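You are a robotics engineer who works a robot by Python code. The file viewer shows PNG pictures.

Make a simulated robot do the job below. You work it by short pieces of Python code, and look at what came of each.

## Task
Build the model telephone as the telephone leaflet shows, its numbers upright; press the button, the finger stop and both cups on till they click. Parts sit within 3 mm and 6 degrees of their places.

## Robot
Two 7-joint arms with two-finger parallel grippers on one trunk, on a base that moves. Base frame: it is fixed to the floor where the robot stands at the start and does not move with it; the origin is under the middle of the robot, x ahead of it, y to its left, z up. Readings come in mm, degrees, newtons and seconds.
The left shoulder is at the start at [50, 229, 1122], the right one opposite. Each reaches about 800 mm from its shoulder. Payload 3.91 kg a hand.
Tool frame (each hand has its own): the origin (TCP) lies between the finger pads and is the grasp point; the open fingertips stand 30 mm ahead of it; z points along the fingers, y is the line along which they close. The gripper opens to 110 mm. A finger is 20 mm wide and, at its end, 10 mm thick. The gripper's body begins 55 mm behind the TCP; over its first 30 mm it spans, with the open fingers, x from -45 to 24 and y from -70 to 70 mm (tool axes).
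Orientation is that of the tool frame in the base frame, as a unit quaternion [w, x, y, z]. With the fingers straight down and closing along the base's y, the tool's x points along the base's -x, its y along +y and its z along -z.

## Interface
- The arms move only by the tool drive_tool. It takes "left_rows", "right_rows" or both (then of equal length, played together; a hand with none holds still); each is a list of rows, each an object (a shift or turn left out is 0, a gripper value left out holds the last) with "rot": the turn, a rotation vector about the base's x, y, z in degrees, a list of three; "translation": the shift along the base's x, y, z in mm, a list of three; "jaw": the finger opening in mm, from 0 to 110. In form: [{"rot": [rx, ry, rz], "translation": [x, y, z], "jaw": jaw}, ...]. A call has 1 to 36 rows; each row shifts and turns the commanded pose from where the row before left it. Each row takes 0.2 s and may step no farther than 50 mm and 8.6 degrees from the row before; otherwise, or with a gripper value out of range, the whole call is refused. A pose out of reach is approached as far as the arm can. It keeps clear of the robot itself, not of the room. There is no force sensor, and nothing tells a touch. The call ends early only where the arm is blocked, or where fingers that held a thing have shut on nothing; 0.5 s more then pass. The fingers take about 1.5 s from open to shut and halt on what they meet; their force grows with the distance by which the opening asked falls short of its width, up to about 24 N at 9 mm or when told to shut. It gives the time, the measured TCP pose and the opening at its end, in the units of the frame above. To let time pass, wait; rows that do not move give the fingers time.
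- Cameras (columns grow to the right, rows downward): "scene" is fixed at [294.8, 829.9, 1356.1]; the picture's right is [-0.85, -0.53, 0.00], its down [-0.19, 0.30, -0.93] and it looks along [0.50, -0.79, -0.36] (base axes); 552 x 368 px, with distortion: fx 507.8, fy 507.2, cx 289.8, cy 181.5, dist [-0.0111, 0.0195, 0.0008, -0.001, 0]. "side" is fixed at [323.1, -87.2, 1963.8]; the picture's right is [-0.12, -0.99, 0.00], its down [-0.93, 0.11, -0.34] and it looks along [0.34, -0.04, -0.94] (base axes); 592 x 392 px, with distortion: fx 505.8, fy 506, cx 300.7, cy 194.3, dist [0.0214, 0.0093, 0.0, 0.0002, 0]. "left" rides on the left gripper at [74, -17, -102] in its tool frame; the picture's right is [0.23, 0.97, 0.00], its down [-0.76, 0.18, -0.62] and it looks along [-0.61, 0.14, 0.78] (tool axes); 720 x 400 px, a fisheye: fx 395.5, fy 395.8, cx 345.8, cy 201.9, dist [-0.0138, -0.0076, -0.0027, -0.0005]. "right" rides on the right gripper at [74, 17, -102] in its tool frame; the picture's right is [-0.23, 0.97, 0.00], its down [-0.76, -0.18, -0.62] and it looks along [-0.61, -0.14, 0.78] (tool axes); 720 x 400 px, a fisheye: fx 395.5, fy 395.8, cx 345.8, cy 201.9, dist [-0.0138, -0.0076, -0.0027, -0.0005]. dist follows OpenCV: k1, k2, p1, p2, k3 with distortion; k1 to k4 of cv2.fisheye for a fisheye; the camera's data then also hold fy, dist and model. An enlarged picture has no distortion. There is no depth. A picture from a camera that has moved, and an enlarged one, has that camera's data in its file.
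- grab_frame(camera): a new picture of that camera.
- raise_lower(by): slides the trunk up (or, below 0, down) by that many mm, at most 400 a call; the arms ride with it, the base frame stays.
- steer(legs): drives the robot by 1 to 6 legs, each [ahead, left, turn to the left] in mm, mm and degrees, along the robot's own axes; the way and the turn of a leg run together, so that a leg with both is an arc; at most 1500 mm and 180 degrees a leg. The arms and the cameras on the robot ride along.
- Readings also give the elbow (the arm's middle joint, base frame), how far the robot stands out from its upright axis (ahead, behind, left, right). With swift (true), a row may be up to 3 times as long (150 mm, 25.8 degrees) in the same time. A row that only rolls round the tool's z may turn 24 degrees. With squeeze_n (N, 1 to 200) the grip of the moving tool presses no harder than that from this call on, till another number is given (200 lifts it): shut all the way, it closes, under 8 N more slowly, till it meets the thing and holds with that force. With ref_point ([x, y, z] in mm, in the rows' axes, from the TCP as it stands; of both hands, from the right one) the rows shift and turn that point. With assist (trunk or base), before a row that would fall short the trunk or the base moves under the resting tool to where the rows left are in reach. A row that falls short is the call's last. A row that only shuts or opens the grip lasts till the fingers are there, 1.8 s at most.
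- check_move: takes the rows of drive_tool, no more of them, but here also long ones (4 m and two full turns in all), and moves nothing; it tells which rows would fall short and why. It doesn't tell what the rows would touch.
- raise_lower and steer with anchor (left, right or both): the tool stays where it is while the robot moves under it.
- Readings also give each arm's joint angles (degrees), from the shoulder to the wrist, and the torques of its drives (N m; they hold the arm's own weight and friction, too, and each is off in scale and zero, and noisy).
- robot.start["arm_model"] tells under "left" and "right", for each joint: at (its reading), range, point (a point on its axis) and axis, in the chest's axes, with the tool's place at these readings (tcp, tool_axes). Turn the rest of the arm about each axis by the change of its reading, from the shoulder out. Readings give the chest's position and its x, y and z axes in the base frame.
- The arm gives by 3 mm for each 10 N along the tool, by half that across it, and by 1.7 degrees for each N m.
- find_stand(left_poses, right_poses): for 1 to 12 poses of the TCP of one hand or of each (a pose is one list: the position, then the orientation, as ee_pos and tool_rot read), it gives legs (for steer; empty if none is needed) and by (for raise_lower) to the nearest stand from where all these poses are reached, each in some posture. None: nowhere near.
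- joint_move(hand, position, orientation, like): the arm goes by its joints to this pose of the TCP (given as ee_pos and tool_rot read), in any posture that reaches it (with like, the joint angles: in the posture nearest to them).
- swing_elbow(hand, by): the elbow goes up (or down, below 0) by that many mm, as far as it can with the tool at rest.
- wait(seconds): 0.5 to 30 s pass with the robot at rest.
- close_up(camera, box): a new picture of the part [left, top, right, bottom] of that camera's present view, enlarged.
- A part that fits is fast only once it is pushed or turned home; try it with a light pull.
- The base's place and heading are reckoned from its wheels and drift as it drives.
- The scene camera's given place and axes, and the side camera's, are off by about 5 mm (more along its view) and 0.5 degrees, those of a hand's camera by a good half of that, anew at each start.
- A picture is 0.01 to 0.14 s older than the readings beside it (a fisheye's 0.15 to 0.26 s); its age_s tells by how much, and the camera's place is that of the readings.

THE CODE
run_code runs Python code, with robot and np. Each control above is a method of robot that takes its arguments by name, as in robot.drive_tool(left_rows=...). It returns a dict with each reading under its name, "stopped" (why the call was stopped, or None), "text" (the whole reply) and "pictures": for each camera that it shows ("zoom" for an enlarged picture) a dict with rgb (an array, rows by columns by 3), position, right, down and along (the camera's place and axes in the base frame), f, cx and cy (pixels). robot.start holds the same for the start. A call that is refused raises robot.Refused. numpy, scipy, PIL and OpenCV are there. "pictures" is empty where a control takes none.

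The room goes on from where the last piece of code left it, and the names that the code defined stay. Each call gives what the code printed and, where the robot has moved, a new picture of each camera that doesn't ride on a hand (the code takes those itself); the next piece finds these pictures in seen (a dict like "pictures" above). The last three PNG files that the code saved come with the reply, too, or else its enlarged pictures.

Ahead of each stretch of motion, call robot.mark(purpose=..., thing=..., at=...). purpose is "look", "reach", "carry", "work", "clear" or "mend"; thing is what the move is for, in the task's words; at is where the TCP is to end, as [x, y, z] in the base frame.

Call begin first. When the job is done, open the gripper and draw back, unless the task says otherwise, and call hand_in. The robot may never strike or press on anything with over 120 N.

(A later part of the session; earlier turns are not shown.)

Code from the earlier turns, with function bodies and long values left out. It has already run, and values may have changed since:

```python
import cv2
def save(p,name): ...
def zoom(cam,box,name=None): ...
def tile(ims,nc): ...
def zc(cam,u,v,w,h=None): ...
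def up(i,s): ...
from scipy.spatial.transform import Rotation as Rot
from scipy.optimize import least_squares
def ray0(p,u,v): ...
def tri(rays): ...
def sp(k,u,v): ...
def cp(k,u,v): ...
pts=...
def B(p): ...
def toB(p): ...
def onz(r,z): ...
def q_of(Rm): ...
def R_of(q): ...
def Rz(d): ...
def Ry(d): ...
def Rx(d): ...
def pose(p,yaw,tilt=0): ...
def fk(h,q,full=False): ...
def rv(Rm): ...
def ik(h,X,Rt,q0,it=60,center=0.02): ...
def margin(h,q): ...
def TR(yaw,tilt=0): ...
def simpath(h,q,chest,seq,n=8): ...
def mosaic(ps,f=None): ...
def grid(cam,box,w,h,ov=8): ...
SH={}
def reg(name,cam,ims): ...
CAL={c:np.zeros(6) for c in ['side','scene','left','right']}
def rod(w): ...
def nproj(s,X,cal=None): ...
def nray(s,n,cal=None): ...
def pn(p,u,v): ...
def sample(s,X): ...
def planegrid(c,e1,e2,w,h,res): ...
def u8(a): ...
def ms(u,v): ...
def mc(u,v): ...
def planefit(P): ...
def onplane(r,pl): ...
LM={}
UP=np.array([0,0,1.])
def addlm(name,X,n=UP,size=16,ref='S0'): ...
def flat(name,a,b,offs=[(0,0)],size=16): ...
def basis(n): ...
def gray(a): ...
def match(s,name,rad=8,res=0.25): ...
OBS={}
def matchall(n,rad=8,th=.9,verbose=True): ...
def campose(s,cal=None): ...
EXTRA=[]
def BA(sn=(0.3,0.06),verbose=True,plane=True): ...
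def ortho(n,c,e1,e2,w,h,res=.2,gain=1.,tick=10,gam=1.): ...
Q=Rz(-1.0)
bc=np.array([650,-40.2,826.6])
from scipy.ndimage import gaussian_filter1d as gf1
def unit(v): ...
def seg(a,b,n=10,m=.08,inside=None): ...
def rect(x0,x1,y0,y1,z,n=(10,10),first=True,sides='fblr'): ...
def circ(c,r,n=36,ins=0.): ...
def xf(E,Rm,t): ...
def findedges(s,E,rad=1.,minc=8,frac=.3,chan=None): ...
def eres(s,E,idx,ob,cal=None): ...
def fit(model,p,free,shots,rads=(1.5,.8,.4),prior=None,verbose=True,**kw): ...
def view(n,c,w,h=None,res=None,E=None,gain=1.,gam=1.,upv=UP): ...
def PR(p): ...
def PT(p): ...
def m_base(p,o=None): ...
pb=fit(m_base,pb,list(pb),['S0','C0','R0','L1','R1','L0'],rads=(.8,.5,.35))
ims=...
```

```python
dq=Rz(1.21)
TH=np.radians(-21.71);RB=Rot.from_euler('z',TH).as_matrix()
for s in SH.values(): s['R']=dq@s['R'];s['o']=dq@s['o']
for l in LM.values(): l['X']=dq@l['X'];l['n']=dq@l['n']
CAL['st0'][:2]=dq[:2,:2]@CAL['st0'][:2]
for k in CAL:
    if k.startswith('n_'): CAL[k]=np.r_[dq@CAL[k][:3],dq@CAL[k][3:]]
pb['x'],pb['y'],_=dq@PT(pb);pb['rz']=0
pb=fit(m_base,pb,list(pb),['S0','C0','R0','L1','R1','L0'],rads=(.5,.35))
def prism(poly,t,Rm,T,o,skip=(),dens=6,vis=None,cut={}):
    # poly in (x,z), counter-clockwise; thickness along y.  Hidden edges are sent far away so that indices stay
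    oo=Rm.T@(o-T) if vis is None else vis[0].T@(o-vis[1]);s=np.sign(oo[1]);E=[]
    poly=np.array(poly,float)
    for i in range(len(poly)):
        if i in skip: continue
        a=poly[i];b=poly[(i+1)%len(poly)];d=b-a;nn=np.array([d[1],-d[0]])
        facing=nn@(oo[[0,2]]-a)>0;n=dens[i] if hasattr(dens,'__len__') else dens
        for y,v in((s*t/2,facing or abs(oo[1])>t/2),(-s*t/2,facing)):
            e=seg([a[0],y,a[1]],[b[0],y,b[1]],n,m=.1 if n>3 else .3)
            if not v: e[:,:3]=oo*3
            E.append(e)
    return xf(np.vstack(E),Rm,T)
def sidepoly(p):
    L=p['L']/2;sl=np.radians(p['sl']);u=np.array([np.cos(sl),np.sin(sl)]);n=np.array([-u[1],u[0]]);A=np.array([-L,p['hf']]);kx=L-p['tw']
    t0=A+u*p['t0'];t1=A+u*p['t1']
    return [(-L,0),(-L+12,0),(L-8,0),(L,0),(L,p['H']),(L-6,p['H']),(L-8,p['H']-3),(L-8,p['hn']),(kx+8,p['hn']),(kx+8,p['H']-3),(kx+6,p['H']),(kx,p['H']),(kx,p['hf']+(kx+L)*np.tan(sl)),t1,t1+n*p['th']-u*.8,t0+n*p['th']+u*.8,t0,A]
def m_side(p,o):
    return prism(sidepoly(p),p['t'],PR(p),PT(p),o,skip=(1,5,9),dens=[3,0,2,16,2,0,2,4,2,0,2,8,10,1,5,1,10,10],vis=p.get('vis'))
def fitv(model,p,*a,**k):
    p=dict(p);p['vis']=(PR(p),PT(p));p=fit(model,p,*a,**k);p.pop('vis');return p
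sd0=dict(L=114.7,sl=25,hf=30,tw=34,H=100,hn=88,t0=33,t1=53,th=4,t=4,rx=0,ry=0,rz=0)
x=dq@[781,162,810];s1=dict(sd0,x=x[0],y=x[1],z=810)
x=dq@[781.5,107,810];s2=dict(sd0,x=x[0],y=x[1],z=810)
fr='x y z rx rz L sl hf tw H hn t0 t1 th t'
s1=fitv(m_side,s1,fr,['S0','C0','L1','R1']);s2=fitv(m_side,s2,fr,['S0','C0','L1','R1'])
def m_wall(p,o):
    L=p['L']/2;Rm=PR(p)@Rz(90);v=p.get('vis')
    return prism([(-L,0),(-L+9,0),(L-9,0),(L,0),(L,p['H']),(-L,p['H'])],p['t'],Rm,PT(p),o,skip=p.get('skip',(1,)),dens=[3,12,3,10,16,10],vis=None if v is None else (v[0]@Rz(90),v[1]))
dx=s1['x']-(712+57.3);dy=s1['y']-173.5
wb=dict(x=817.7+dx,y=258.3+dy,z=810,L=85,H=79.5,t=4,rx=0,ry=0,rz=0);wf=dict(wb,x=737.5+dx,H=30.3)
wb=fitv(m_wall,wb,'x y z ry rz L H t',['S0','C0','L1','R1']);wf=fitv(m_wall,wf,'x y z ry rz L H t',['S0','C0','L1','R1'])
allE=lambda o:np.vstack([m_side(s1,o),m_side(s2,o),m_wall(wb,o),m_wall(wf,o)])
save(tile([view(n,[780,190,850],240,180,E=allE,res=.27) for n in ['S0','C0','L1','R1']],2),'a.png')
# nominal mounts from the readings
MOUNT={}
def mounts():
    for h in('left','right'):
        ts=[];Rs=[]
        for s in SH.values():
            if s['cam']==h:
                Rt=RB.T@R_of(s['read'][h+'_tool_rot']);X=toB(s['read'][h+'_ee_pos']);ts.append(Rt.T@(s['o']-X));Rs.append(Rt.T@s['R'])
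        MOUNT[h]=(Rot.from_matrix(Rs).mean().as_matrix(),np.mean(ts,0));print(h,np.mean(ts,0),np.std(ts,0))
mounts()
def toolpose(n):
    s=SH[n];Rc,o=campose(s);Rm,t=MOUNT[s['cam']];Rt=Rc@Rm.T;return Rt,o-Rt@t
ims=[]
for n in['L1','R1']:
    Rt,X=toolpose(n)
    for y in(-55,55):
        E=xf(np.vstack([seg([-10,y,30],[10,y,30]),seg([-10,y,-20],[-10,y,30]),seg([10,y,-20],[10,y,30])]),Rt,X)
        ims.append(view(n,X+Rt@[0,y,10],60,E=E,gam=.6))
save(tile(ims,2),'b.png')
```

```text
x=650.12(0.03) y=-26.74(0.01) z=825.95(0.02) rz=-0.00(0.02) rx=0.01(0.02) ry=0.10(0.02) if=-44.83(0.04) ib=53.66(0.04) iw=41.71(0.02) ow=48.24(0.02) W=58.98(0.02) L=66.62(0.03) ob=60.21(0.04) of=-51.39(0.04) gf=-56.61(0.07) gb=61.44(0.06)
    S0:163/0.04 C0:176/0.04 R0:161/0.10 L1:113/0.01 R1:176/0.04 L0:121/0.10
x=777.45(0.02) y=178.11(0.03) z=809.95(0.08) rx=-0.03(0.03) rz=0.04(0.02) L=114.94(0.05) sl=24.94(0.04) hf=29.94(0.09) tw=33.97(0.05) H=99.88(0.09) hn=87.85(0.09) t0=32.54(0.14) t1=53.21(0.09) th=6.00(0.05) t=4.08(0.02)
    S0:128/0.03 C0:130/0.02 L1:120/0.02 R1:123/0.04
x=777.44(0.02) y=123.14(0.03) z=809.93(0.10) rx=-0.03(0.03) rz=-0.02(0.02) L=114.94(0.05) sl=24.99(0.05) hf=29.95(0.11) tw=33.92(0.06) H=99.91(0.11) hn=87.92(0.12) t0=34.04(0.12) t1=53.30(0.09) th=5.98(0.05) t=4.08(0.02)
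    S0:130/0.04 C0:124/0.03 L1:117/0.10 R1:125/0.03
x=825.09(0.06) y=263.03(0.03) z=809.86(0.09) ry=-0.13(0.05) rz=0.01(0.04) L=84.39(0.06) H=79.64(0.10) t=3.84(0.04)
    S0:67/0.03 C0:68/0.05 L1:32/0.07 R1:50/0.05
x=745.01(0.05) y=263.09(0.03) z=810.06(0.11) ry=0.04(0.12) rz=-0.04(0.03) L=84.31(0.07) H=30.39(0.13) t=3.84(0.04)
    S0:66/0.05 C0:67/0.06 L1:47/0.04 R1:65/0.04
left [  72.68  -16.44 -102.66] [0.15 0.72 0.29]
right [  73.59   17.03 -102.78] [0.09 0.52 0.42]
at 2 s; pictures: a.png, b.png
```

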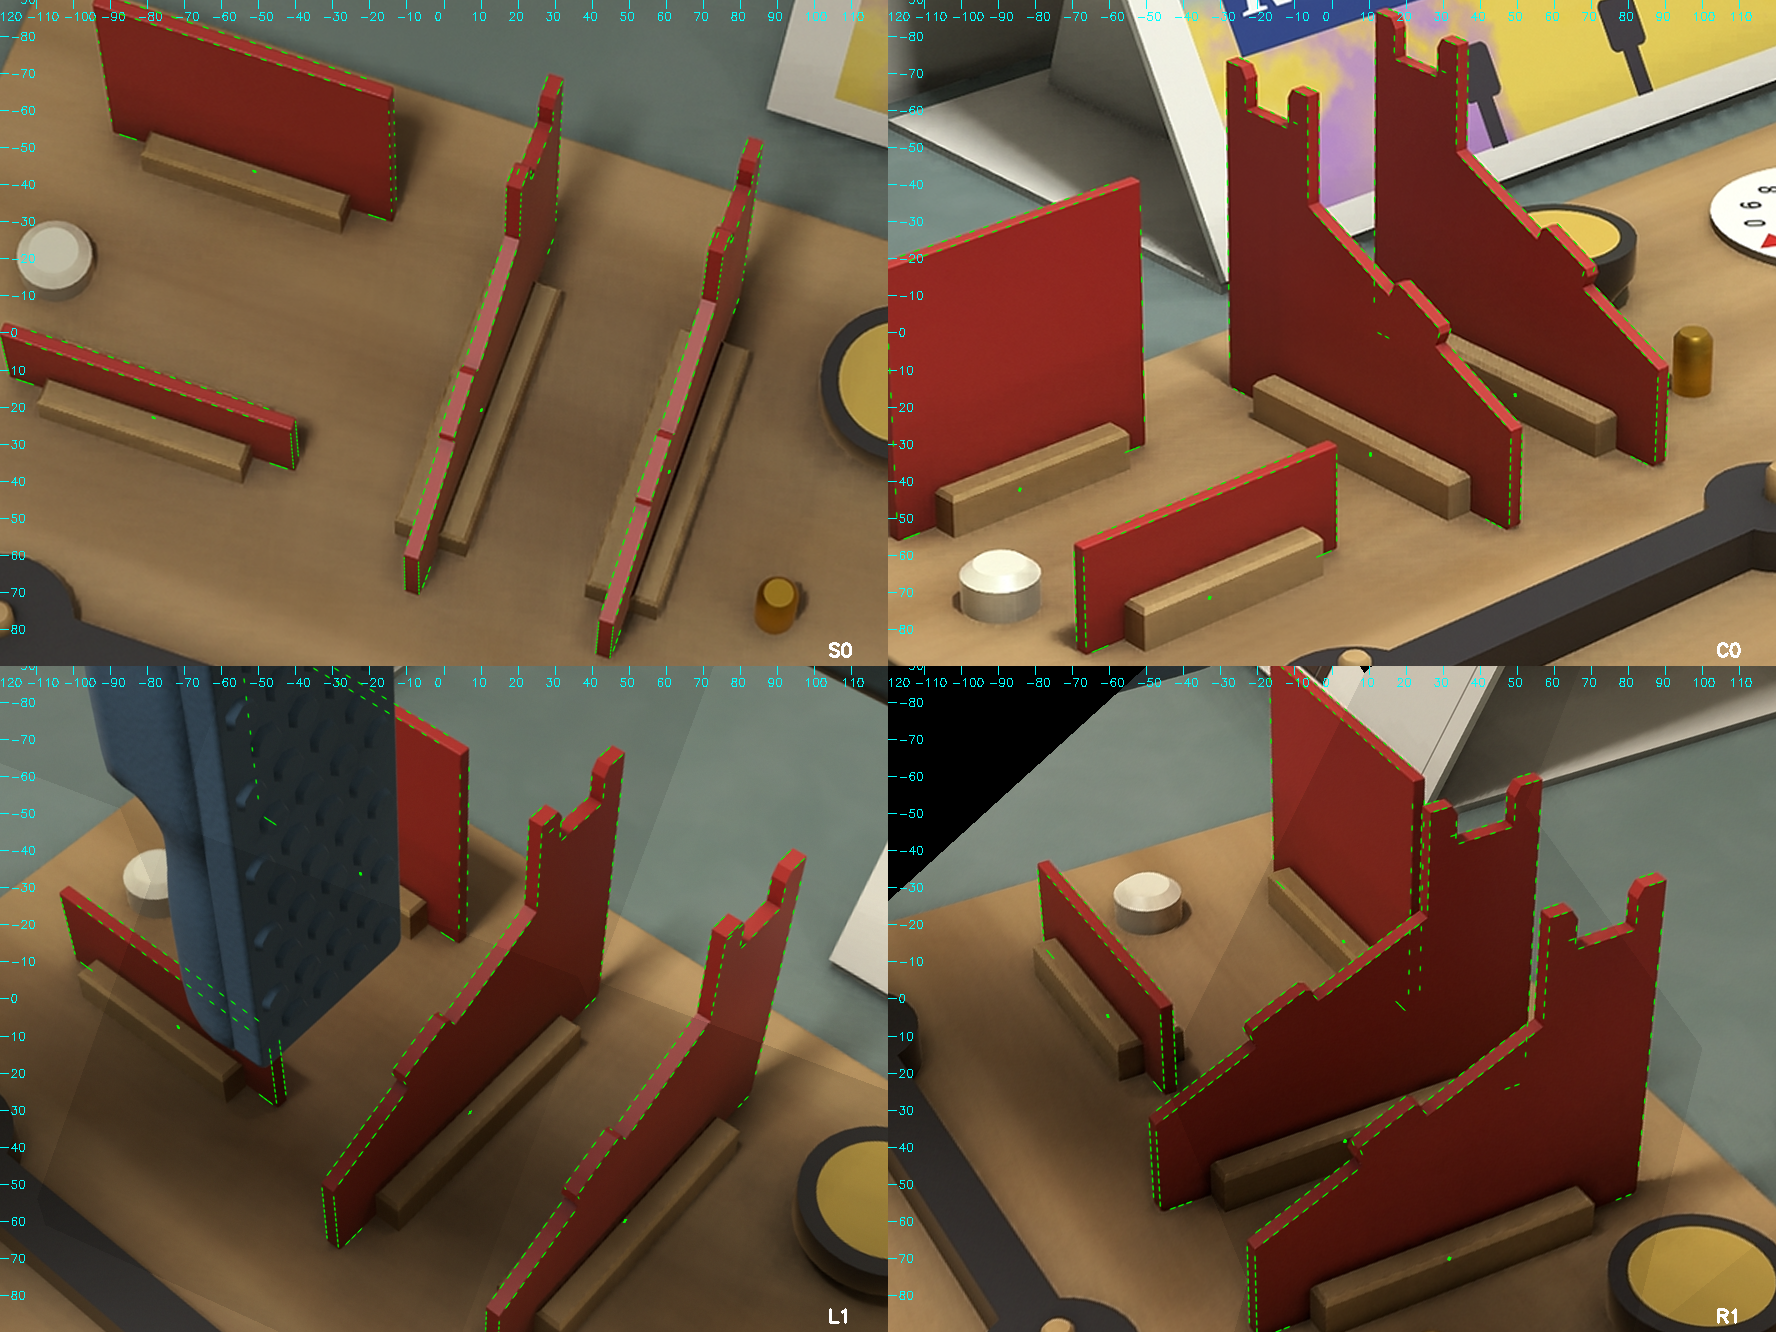

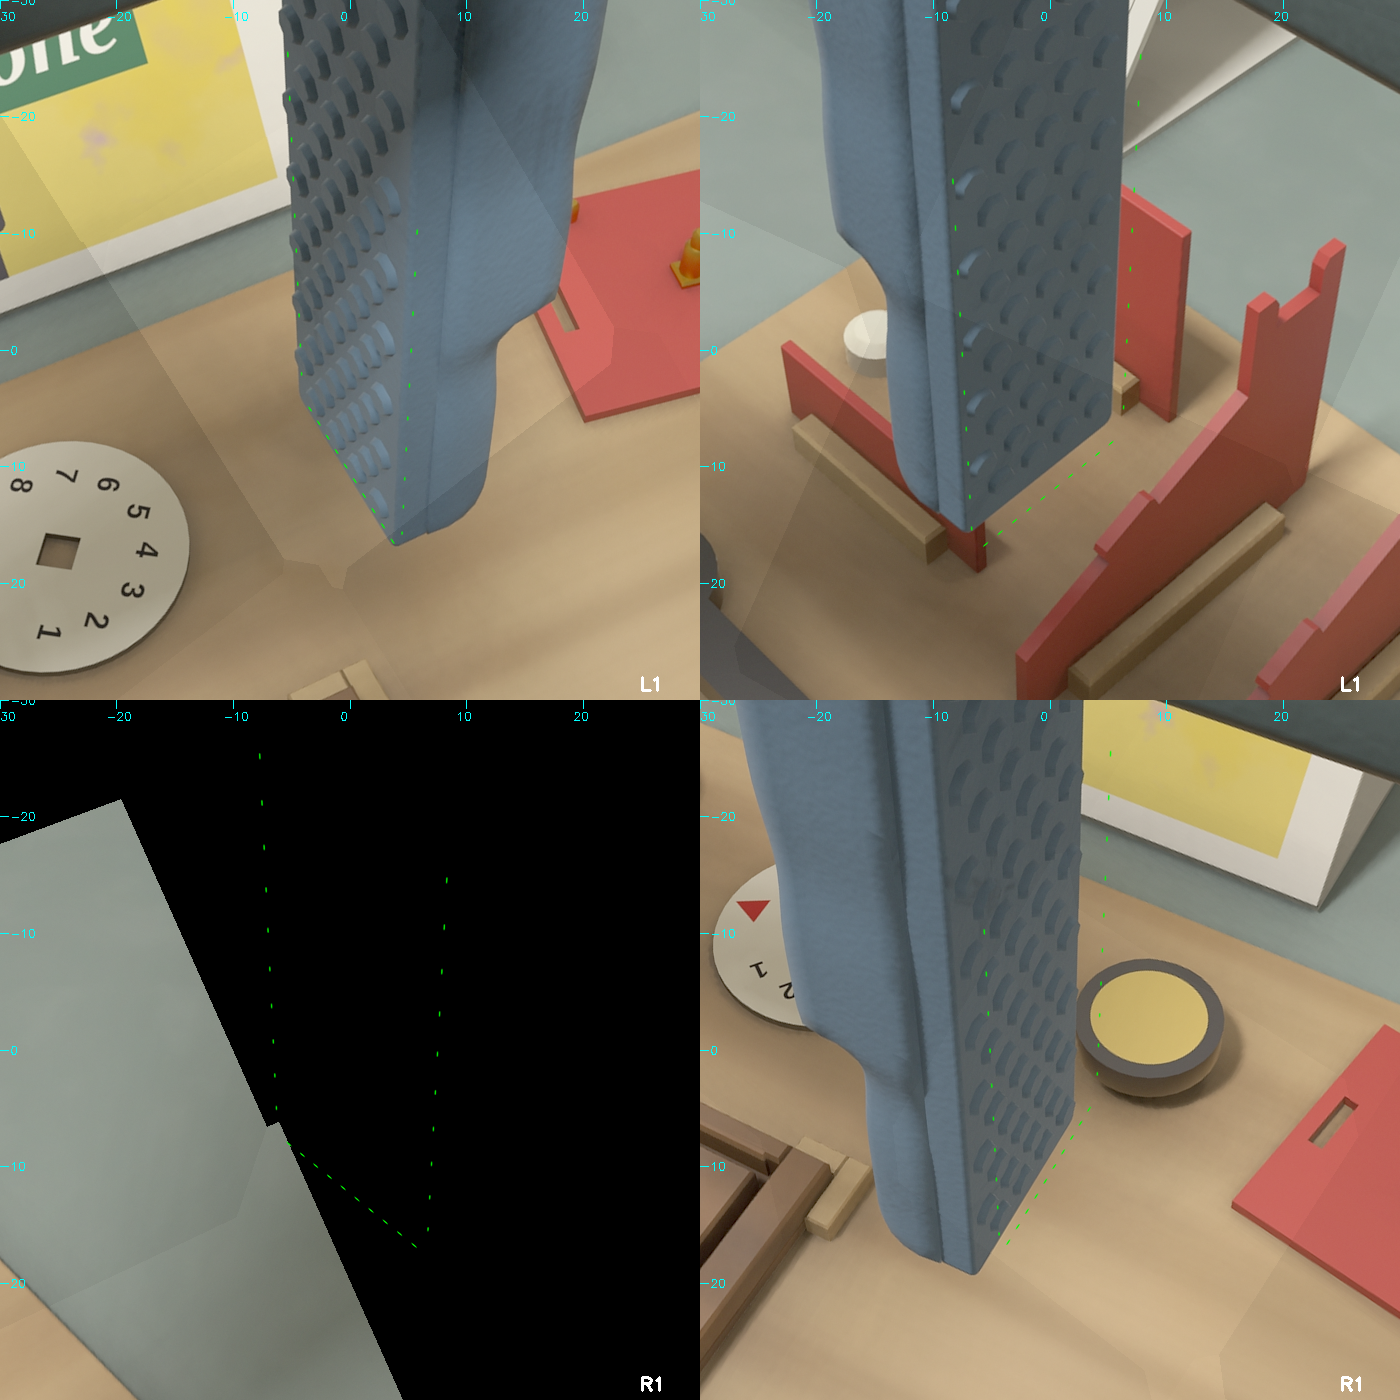

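```python
SH['R1']['ims']+=grid('right',[90,120,250,300],110,110,ov=10)
reg('C1','scene',grid('scene',[410,20,552,135],90,60));reg('S1','side',grid('side',[465,225,561,289],96,64))
def m_fing(p,o=None):
    E=[]
    for s in(-1,1):
        y=s*(p['g']/2+p['d']);w=p['w']/2;w2=p['w2']/2
        E+=[seg([-w,y,30],[w,y,30],12,m=.15),seg([-w2,y,-25],[-w,y,30],20),seg([w2,y,-25],[w,y,30],20)]
    return xf(np.vstack(E),p['R0']@PR(p),p['X0']+p['R0']@PT(p))
FP={};ims=[]
for n,ini in[('L1',(0,.5,-1.5)),('R1',(2.5,2,0))]:
    Rt,X=toolpose(n)
    p=dict(R0=Rt,X0=X,x=ini[0],y=ini[1],z=ini[2],rx=0,ry=0,rz=0,g=110,d=.3,w=20,w2=20)
    p=fit(m_fing,p,'x y z',[n],rads=(2,1.2,.6,.4),minc=4)
    p=fit(m_fing,p,'x y z rx ry rz w w2',[n],rads=(.5,.3,.2),minc=4,prior=dict(rx=.3,ry=.3,rz=.3));FP[n]=p
    for y in(-55,55): ims.append(view(n,X+Rt@[0,y,10],60,E=m_fing(p),gam=.6))
    ims.append(view('C1',X,140,E=m_fing(p),gam=.6))
save(tile(ims,3),'b.png')
```

```text
x=-0.27(0.04) y=0.95(0.02) z=-1.37(0.06)
    L1:101/0.05
x=-0.02(0.06) y=0.94(0.09) z=-1.36(0.07) rx=-0.02(0.10) ry=0.05(0.14) rz=0.00(0.12) w=19.34(0.14) w2=19.49(0.17)
    L1:101/0.01
x=3.09(0.07) y=0.87(0.05) z=0.93(0.21)
    R1:62/0.05
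x=2.90(0.09) y=0.83(0.16) z=1.03(0.71) rx=-0.09(0.15) ry=0.01(0.21) rz=-0.03(0.25) w=20.63(0.24) w2=20.57(0.22)
    R1:56/0.01
at 2 s; pictures: none, as the robot has not moved
```

```python
def show(ims,nc,name='a.png',mx=1800):
    t=tile(ims,nc);s=min(1,mx/max(t.shape[:2]))
    if s<1:t=cv2.resize(t,None,fx=s,fy=s,interpolation=cv2.INTER_AREA)
    save(t,name)
show(ims,3)
```

```text
at 2 s; pictures: a.png
```

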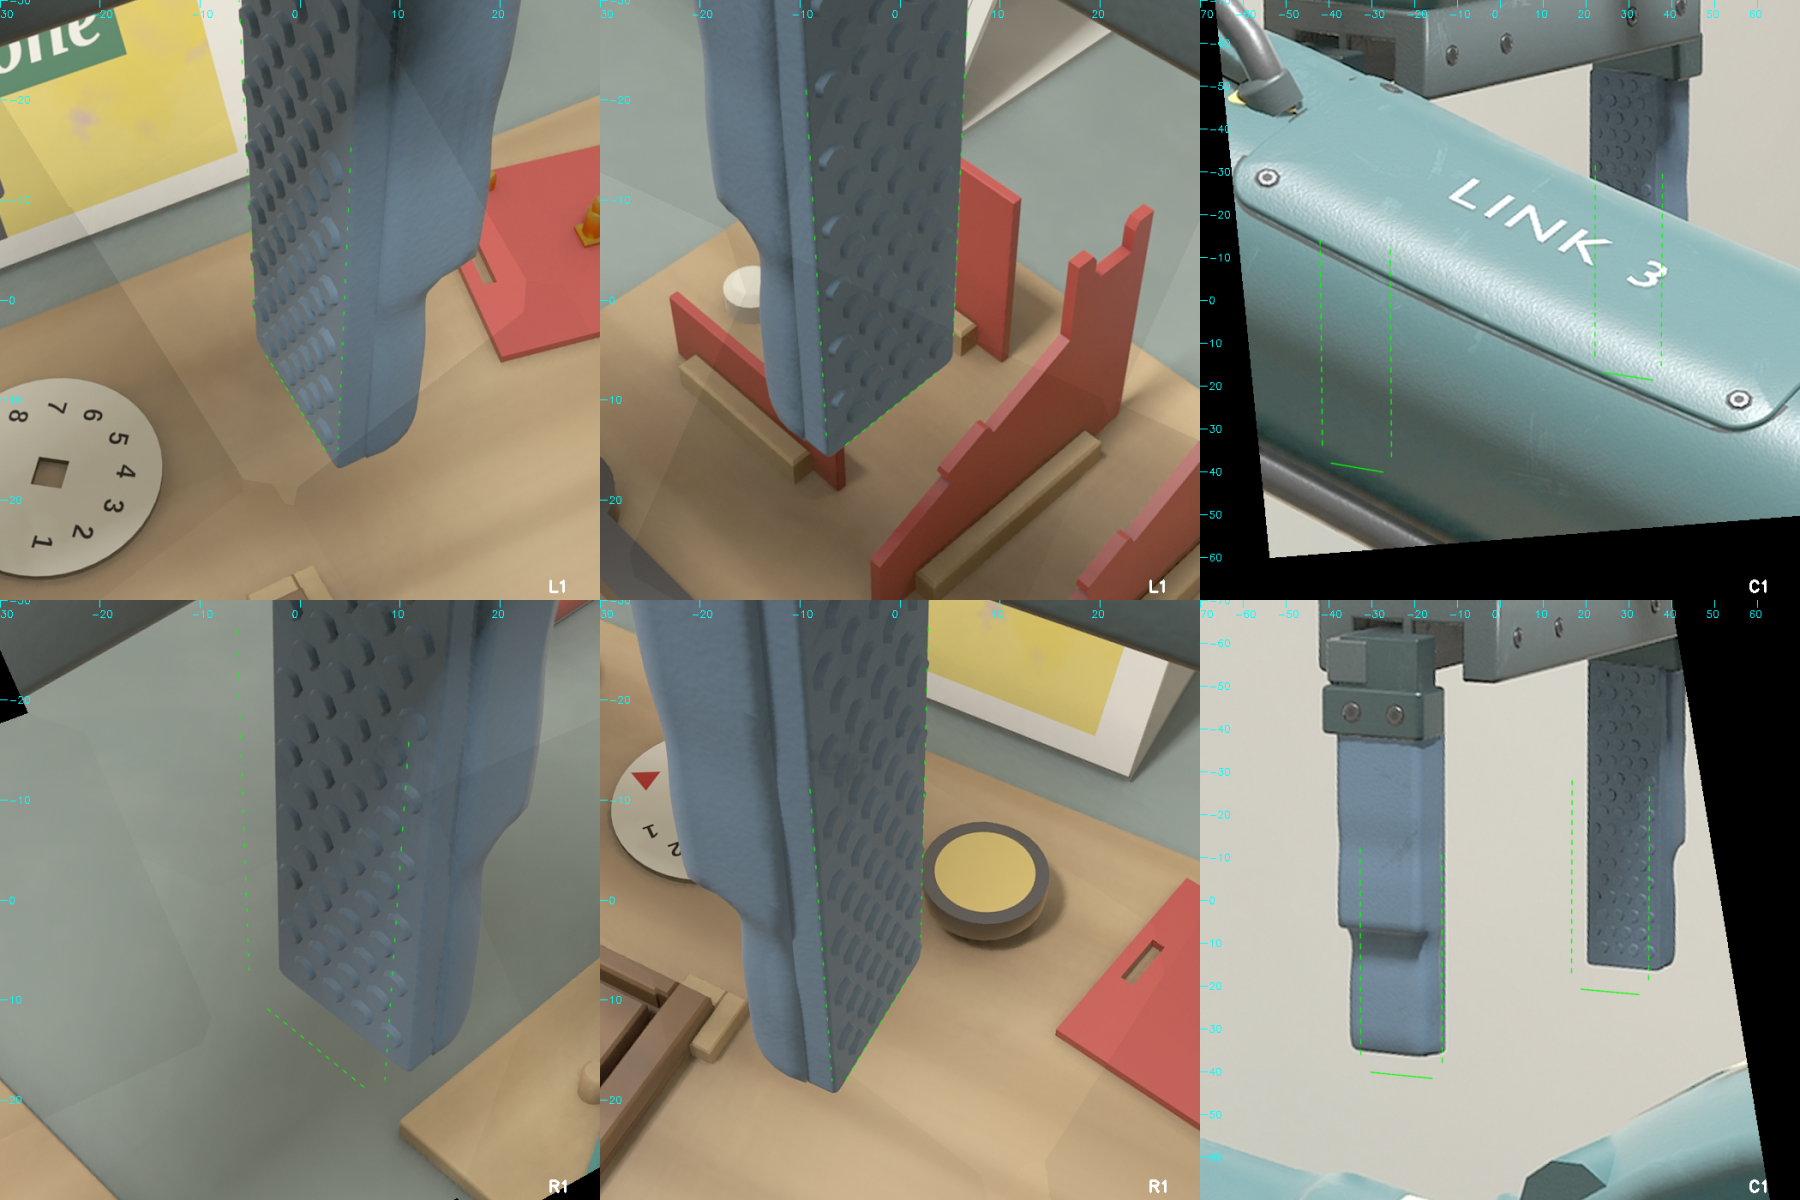

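```python
p=dict(FP['R1'],x=5.5,y=-.5,z=-3.6,w=19.5,w2=19.5)
p=fit(m_fing,p,'x y z',['R1'],rads=(2,1.2,.6,.4),minc=4)
p=fit(m_fing,p,'x y z rx ry rz w w2',['R1'],rads=(.5,.3,.2),minc=4,prior=dict(rx=.3,ry=.3,rz=.3));FP['R1']=p
HE={}
for n,h in[('L1','left'),('R1','right')]:
    p=FP[n];Rt=p['R0']@PR(p);X=p['X0']+p['R0']@PT(p);Rc,o=campose(SH[n]);HE[h]=(Rt.T@Rc,Rt.T@(o-X));print(h,HE[h][1])
def nominal(s):
    a=np.radians(13.2);r=np.array([s*np.sin(a),np.cos(a),0]);e=np.arcsin(.7815);al=np.array([-np.cos(e)*np.cos(a),s*np.cos(e)*np.sin(a),np.sin(e)])
    return np.array([r,np.cross(al,r),al]).T,np.array([73.6,-s*17.25,-102.35])
MOUNT={'left':nominal(1),'right':nominal(-1)}
def hecal(h):
    Rm,t=MOUNT[h];return np.r_[Rm.T@(HE[h][1]-t),np.degrees(rv(Rm.T@HE[h][0]))]
print(hecal('left'),hecal('right'))
EXTRA=[lambda cal:np.r_[(cal['left']-HEC['left'])/[.3,.3,.4,.1,.1,.1],(cal['right']-HEC['right'])/[.3,.3,.4,.1,.1,.1]]]
HEC={h:hecal(h) for h in HE}
def toolpose(n):
    s=SH[n];Rc,o=campose(s);Rm,t=HE[s['cam']];Rt=Rc@Rm.T;return Rt,o-Rt@t
old={k:l['X'].copy() for k,l in LM.items()}
BA(sn=(.5,.1))
for k in ['lab0','gold0','disc5','cupB0','tM0']: print(k,LM[k]['X'],LM[k]['X']-old[k])
def fingE(n,g=None):
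    Rt,X=toolpose(n);g=SH[n]['read'][SH[n]['cam']+'_finger_gap'] if g is None else g
    return m_fing(dict(R0=Rt,X0=X,x=0,y=0,z=0,g=g,d=.3,w=19.4,w2=19.4))
for n in['L1','R1']:
    s=SH[n];h=s['cam'];Rt,X=toolpose(n);print(n,X,X-toB(s['read'][h+'_ee_pos']),np.degrees(rv(Rt@(RB.T@R_of(s['read'][h+'_tool_rot'])).T)))
Rt,X=toolpose('R1')
show([view('R1',X+Rt@[0,-55,10],60,E=fingE('R1'),gam=.6),view('R1',X+Rt@[0,55,10],60,E=fingE('R1'),gam=.6),view('C1',X,100,E=fingE('R1'),gam=.6),view('S1',X+Rt@[0,55,10],60,E=fingE('R1'),gam=.6)],2)
```

```text
x=5.47(0.04) y=-0.68(0.03) z=-4.43(0.09)
    R1:100/0.08
x=5.62(0.06) y=-0.69(0.09) z=-4.34(0.07) rx=-0.03(0.10) ry=0.14(0.15) rz=-0.06(0.11) w=19.80(0.17) w2=19.81(0.18)
    R1:87/0.01
left [  72.79  -17.36 -101.25]
right [ 68.19  17.84 -98.27]
[-0.29 -0.09  1.34 -0.06  0.02  0.08] [ 1.81  1.47  6.39 -0.05 -0.09 -0.01]
S0 59 med 0.029 
C0 55 med 0.021 
R0 19 med 0.035 [ 0.04 -0.5   0.13  0.02 -0.02 -0.05]
L0 14 med 0.030 [-0.06  0.35  0.16 -0.04  0.03  0.08]
R1 6 med 0.043 [-0.92  1.07 -0.53 -0.03  0.03  0.23]
L1 27 med 0.031 [ 0.91 -1.07  0.21 -0.03 -0.06 -0.01]
side [-2.06  0.18  4.01  0.24 -0.06 -0.18] +- [0.76 1.15 1.92 0.05 0.05 0.08]
scene [-7.31  0.63 -6.25 -0.12 -0.02 -0.09] +- [1.92 0.93 2.42 0.04 0.08 0.05]
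left [-0.49  0.19  1.38 -0.05  0.02 -0.01] +- [0.31 0.31 0.35 0.06 0.07 0.07]
right [ 1.82  1.06  6.14 -0.04 -0.03 -0.1 ] +- [0.29 0.35 0.37 0.06 0.07 0.07]
st0 [ 6.43  1.48 -1.16] +- [0.89 1.27 0.11]
bad []
lab0 [578.63 211.28 805.21] [ 2.94  2.67 -4.84]
gold0 [591.63 -47.33 821.94] [ 3.23  1.37 -4.79]
disc5 [802.89 -30.61 807.99] [ 4.26  1.62 -4.89]
cupB0 [ 811.04 -144.45  825.18] [ 4.39  1.06 -4.81]
tM0 [597.84 443.6  820.07] [ 2.86  3.85 -4.72]
L1 [ 628.85   17.5  1125.44] [1.88 0.47 0.94] [0.03 0.02 0.06]
R1 [ 596.36 -280.79 1126.21] [-1.69  2.05  0.01] [0.05 0.19 0.4 ]
at 2 s; pictures: a.png
```

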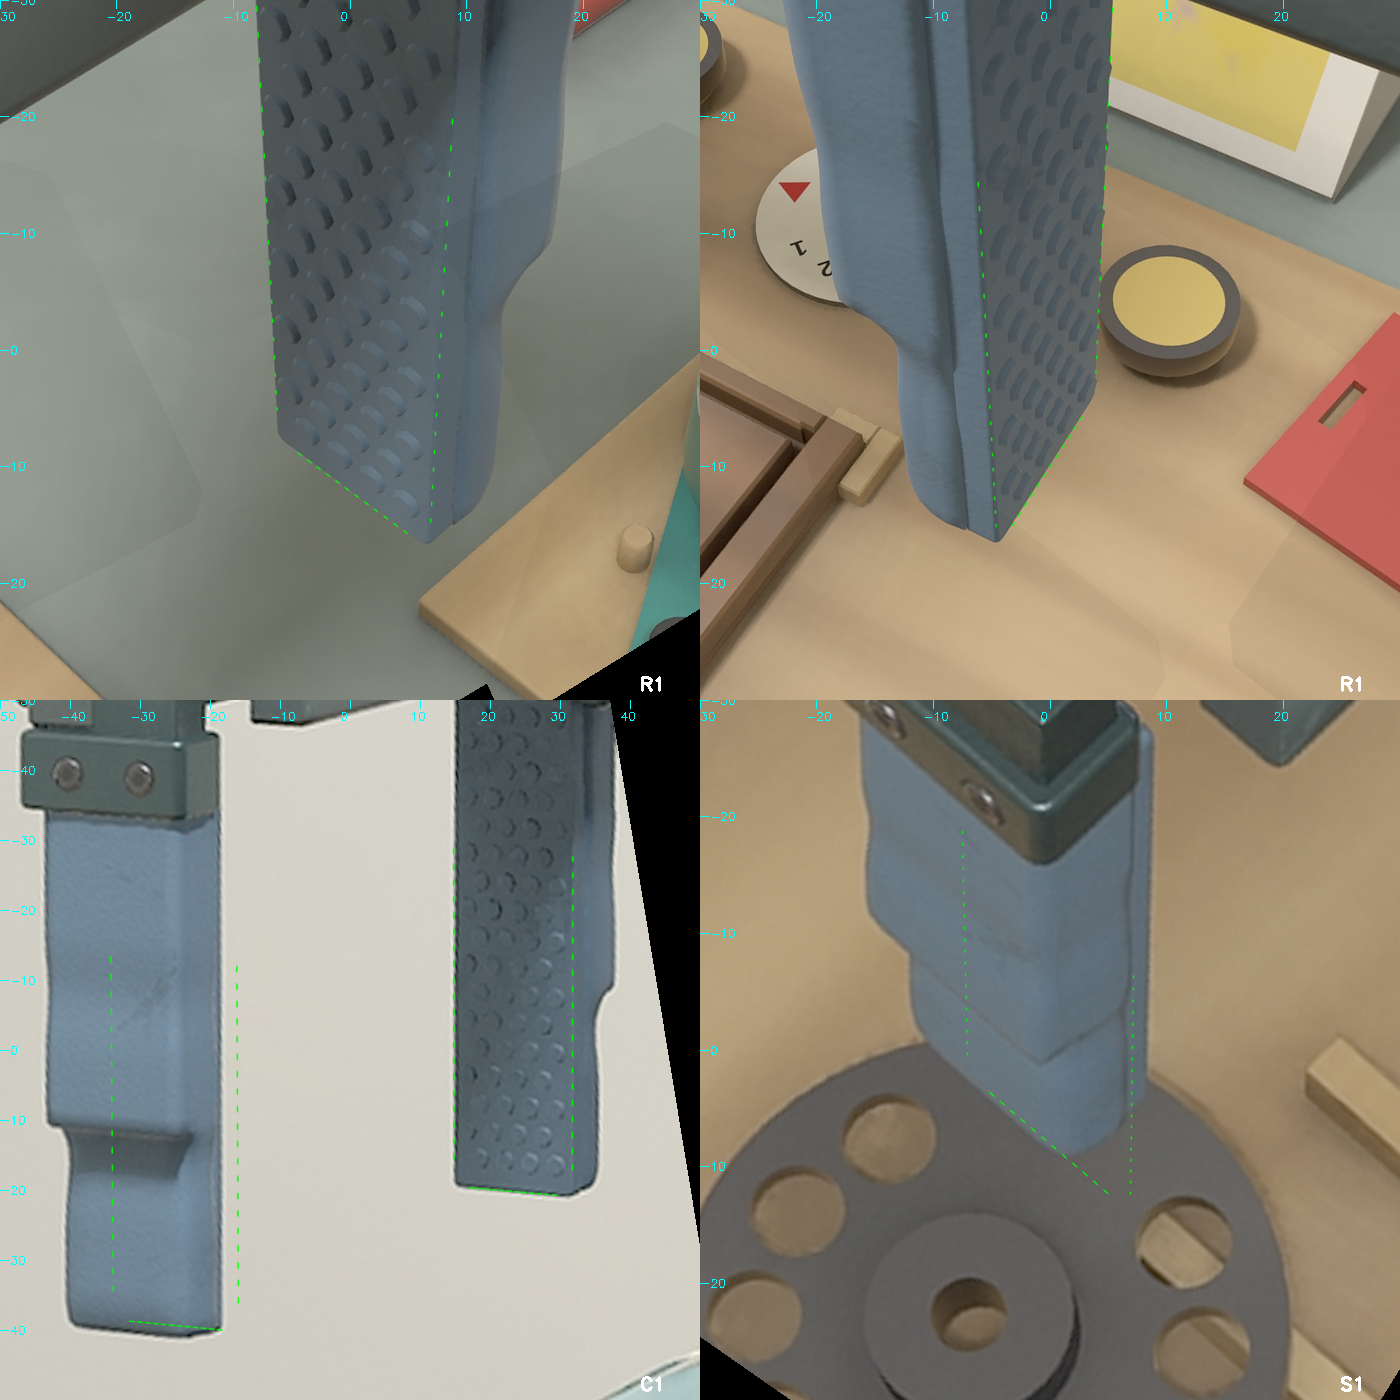

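```python
def simil(A,Bm):
    A=np.array(A);Bm=np.array(Bm);a=A.mean(0);b=Bm.mean(0)
    r=Rot.align_vectors(Bm-b,A-a)[0].as_matrix();s=np.linalg.norm(Bm-b)/np.linalg.norm(A-a)
    return s,r,b-s*r@a
def setR(p,Rm):
    p['rx'],p['ry'],p['rz']=map(float,Rot.from_matrix(Rm).as_euler('XYZ',degrees=True));return p
def setT(p,t): p['x'],p['y'],p['z']=map(float,t);return p
def carry_over(old,parts):
    ks=[k for k in old if sum(k in o for o in OBS.values())>=2]
    s,r,t=simil([old[k] for k in ks],[LM[k]['X'] for k in ks]);print('scale',round(s,5),np.degrees(rv(r)))
    for p in parts: setR(p,r@PR(p));setT(p,s*r@PT(p)+t)
    for k in old:
        if k not in ks: LM[k]['X']=s*r@old[k]+t
carry_over(old,[pb,s1,s2,wb,wf])
pb=fit(m_base,pb,list(pb),['S0','C0','R0','L1','R1','L0'],rads=(.5,.35))
s1=fitv(m_side,s1,fr,['S0','C0','L1','R1']);s2=fitv(m_side,s2,fr,['S0','C0','L1','R1'])
Rt,X=toolpose('R1')
def pick(n,c,w,u,v,upv=UP):
    s=SH[n];Rc,o=campose(s);c=np.array(c,float);d=unit(c-o);e1=np.cross(d,upv)
    if np.linalg.norm(e1)<.35: e1=np.cross(d,[1.,0,0])
    e1=unit(e1);e2=np.cross(d,e1);res=w/700
    return o,unit(c+(u%700-349.5)*res*e1+(v%700-349.5)*res*e2-o)
for nm,rs in [('-y,-x',[pick('R1',X+Rt@[0,-55,10],60,278,438),pick('C1',X,100,455,1187)]),('-y,+x',[pick('R1',X+Rt@[0,-55,10],60,424,547),pick('C1',X,100,573,1196)]),('+y,+x',[pick('R1',X+Rt@[0,55,10],60,998,545),pick('C1',X,100,221,1331),pick('S1',X+Rt@[0,55,10],60,1146,1100)])]:
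    P,e=tri(rs[:2]);print(nm,Rt.T@(P-X),np.round(e,2))
for n in ['R1','L1']:
    print([(round(p['f']),round(p['cx']),round(p['cy']),tuple(p['position'])) for p in SH[n]['ims'][-5:]])
```

```text
scale 1.00508 [0.01 0.   0.05]
x=653.59(0.03) y=-25.20(0.01) z=821.16(0.02) rz=0.04(0.02) rx=0.01(0.02) ry=0.09(0.03) if=-45.02(0.04) ib=53.96(0.04) iw=41.92(0.02) ow=48.48(0.02) W=59.28(0.02) L=66.91(0.03) ob=60.54(0.04) of=-51.61(0.04) gf=-56.85(0.07) gb=61.77(0.06)
    S0:170/0.05 C0:176/0.04 R0:158/0.11 L1:112/0.01 R1:176/0.04 L0:121/0.08
x=781.44(0.02) y=180.78(0.03) z=805.08(0.09) rx=-0.02(0.03) rz=0.09(0.02) L=115.53(0.05) sl=24.94(0.05) hf=30.09(0.10) tw=34.15(0.05) H=100.38(0.10) hn=88.29(0.10) t0=32.71(0.13) t1=53.48(0.09) th=6.03(0.05) t=4.10(0.02)
    S0:128/0.04 C0:130/0.03 L1:120/0.02 R1:124/0.05
x=781.48(0.02) y=125.53(0.03) z=805.05(0.12) rx=-0.02(0.03) rz=0.03(0.02) L=115.52(0.05) sl=24.99(0.05) hf=30.10(0.13) tw=34.10(0.05) H=100.40(0.13) hn=88.36(0.14) t0=34.24(0.11) t1=53.57(0.10) th=6.01(0.05) t=4.10(0.02)
    S0:130/0.04 C0:124/0.03 L1:117/0.10 R1:125/0.04
-y,-x [ -9.65 -55.3   30.13] [0.14 0.14]
-y,+x [  9.59 -55.1   29.9 ] [0.31 0.31]
+y,+x [ 8.24 55.8  30.43] [0.89 0.89]
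[(1053, -841, 304, (np.float64(388.3), np.float64(-441.5), np.float64(1229.4))), (1846, 1436, 512, (np.float64(388.3), np.float64(-441.5), np.float64(1229.4))), (2126, 1246, 524, (np.float64(388.3), np.float64(-441.5), np.float64(1229.4))), (1813, 1422, 119, (np.float64(388.3), np.float64(-441.5), np.float64(1229.4))), (2096, 1239, 100, (np.float64(388.3), np.float64(-441.5), np.float64(1229.4)))]
[(2134, 769, -427, (np.float64(515.3), np.float64(-205.2), np.float64(1227.6))), (2208, 178, -442, (np.float64(515.3), np.float64(-205.2), np.float64(1227.6))), (1990, -359, -403, (np.float64(515.3), np.float64(-205.2), np.float64(1227.6))), (1429, -654, -259, (np.float64(515.3), np.float64(-205.2), np.float64(1227.6))), (781, -634, -74, (np.float64(515.3), np.float64(-205.2), np.float64(1227.6)))]
at 2 s; pictures: none, as the robot has not moved
```

```python
old={k:l['X'].copy() for k,l in LM.items()}
EXTRA=[]
BA(sn=(.3,.06),verbose=False);carry_over(old,[pb,s1,s2,wb,wf])
def tp(k):
    a,b=pts[k];return tri([nray(SH['S0'],pn(*a)),nray(SH['C0'],pn(*b))])[0]
for k in ['button','stop','disc','axle','pin','pl_a','pl_b','pl_c','pl_d','wheel','peg1','peg2']: print(k,tp(k))
print(LM['lab0']['X'],PT(s1))
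z0=s1['z']
c=(tp('pl_a')+tp('pl_c'))/2;d=tp('pl_d')-tp('pl_a');yaw=np.degrees(np.arctan2(d[1],d[0]));print(c,yaw)
Q=Rz(yaw);c[2]=z0+4
ims=[ortho(n,c,Q@[0,-1,0],Q@[-1,0,0],120,100,.2,gam=.7) for n in['S0','R1','L1']]
ims+=[view(n,tp('wheel')-[0,0,8],100,83,1/6,gam=.6) for n in['C0','R1','L1']]
ims+=[view(n,c+[10,5,10],70,58,70/600,gam=.7) for n in['C0','R0','L1']]
show(ims,3)
ims=[view('C0',tp('button')-[0,0,6],40),view('C0',tp('stop')-[0,0,9],40),view('C0',tp('peg1')-[0,0,10],50),view('C0',LM['cupB0']['X']-[0,0,10],60,gam=.6),view('R1',LM['cupA0']['X']-[0,0,10],60,gam=.6),ortho('L1',LM['disc5']['X'],[0,-1,0],[-1,0,0],84,84,.12)]
show(ims,3,'b.png')
```

```text
scale 0.99495 [-0.01 -0.   -0.05]
button [778.39 304.85 822.34]
stop [747.49  82.71 827.62]
disc [798.34 -32.08 812.91]
axle [ 800.83 -252.67  835.64]
pin [ 839.46 -230.61  821.33]
pl_a [ 851.29 -208.12  813.27]
pl_b [ 832.33 -312.45  813.67]
pl_c [ 750.72 -297.77  812.66]
pl_d [ 768.69 -193.    813.67]
wheel [ 663.97 -287.2   826.81]
peg1 [671.33 278.71 830.49]
peg2 [670.76 128.54 830.47]
[575.69 208.62 810.04] [777.46 178.11 809.94]
[ 801.   -252.95  812.97] 169.62298060847405
at 2 s; pictures: a.png, b.png
```

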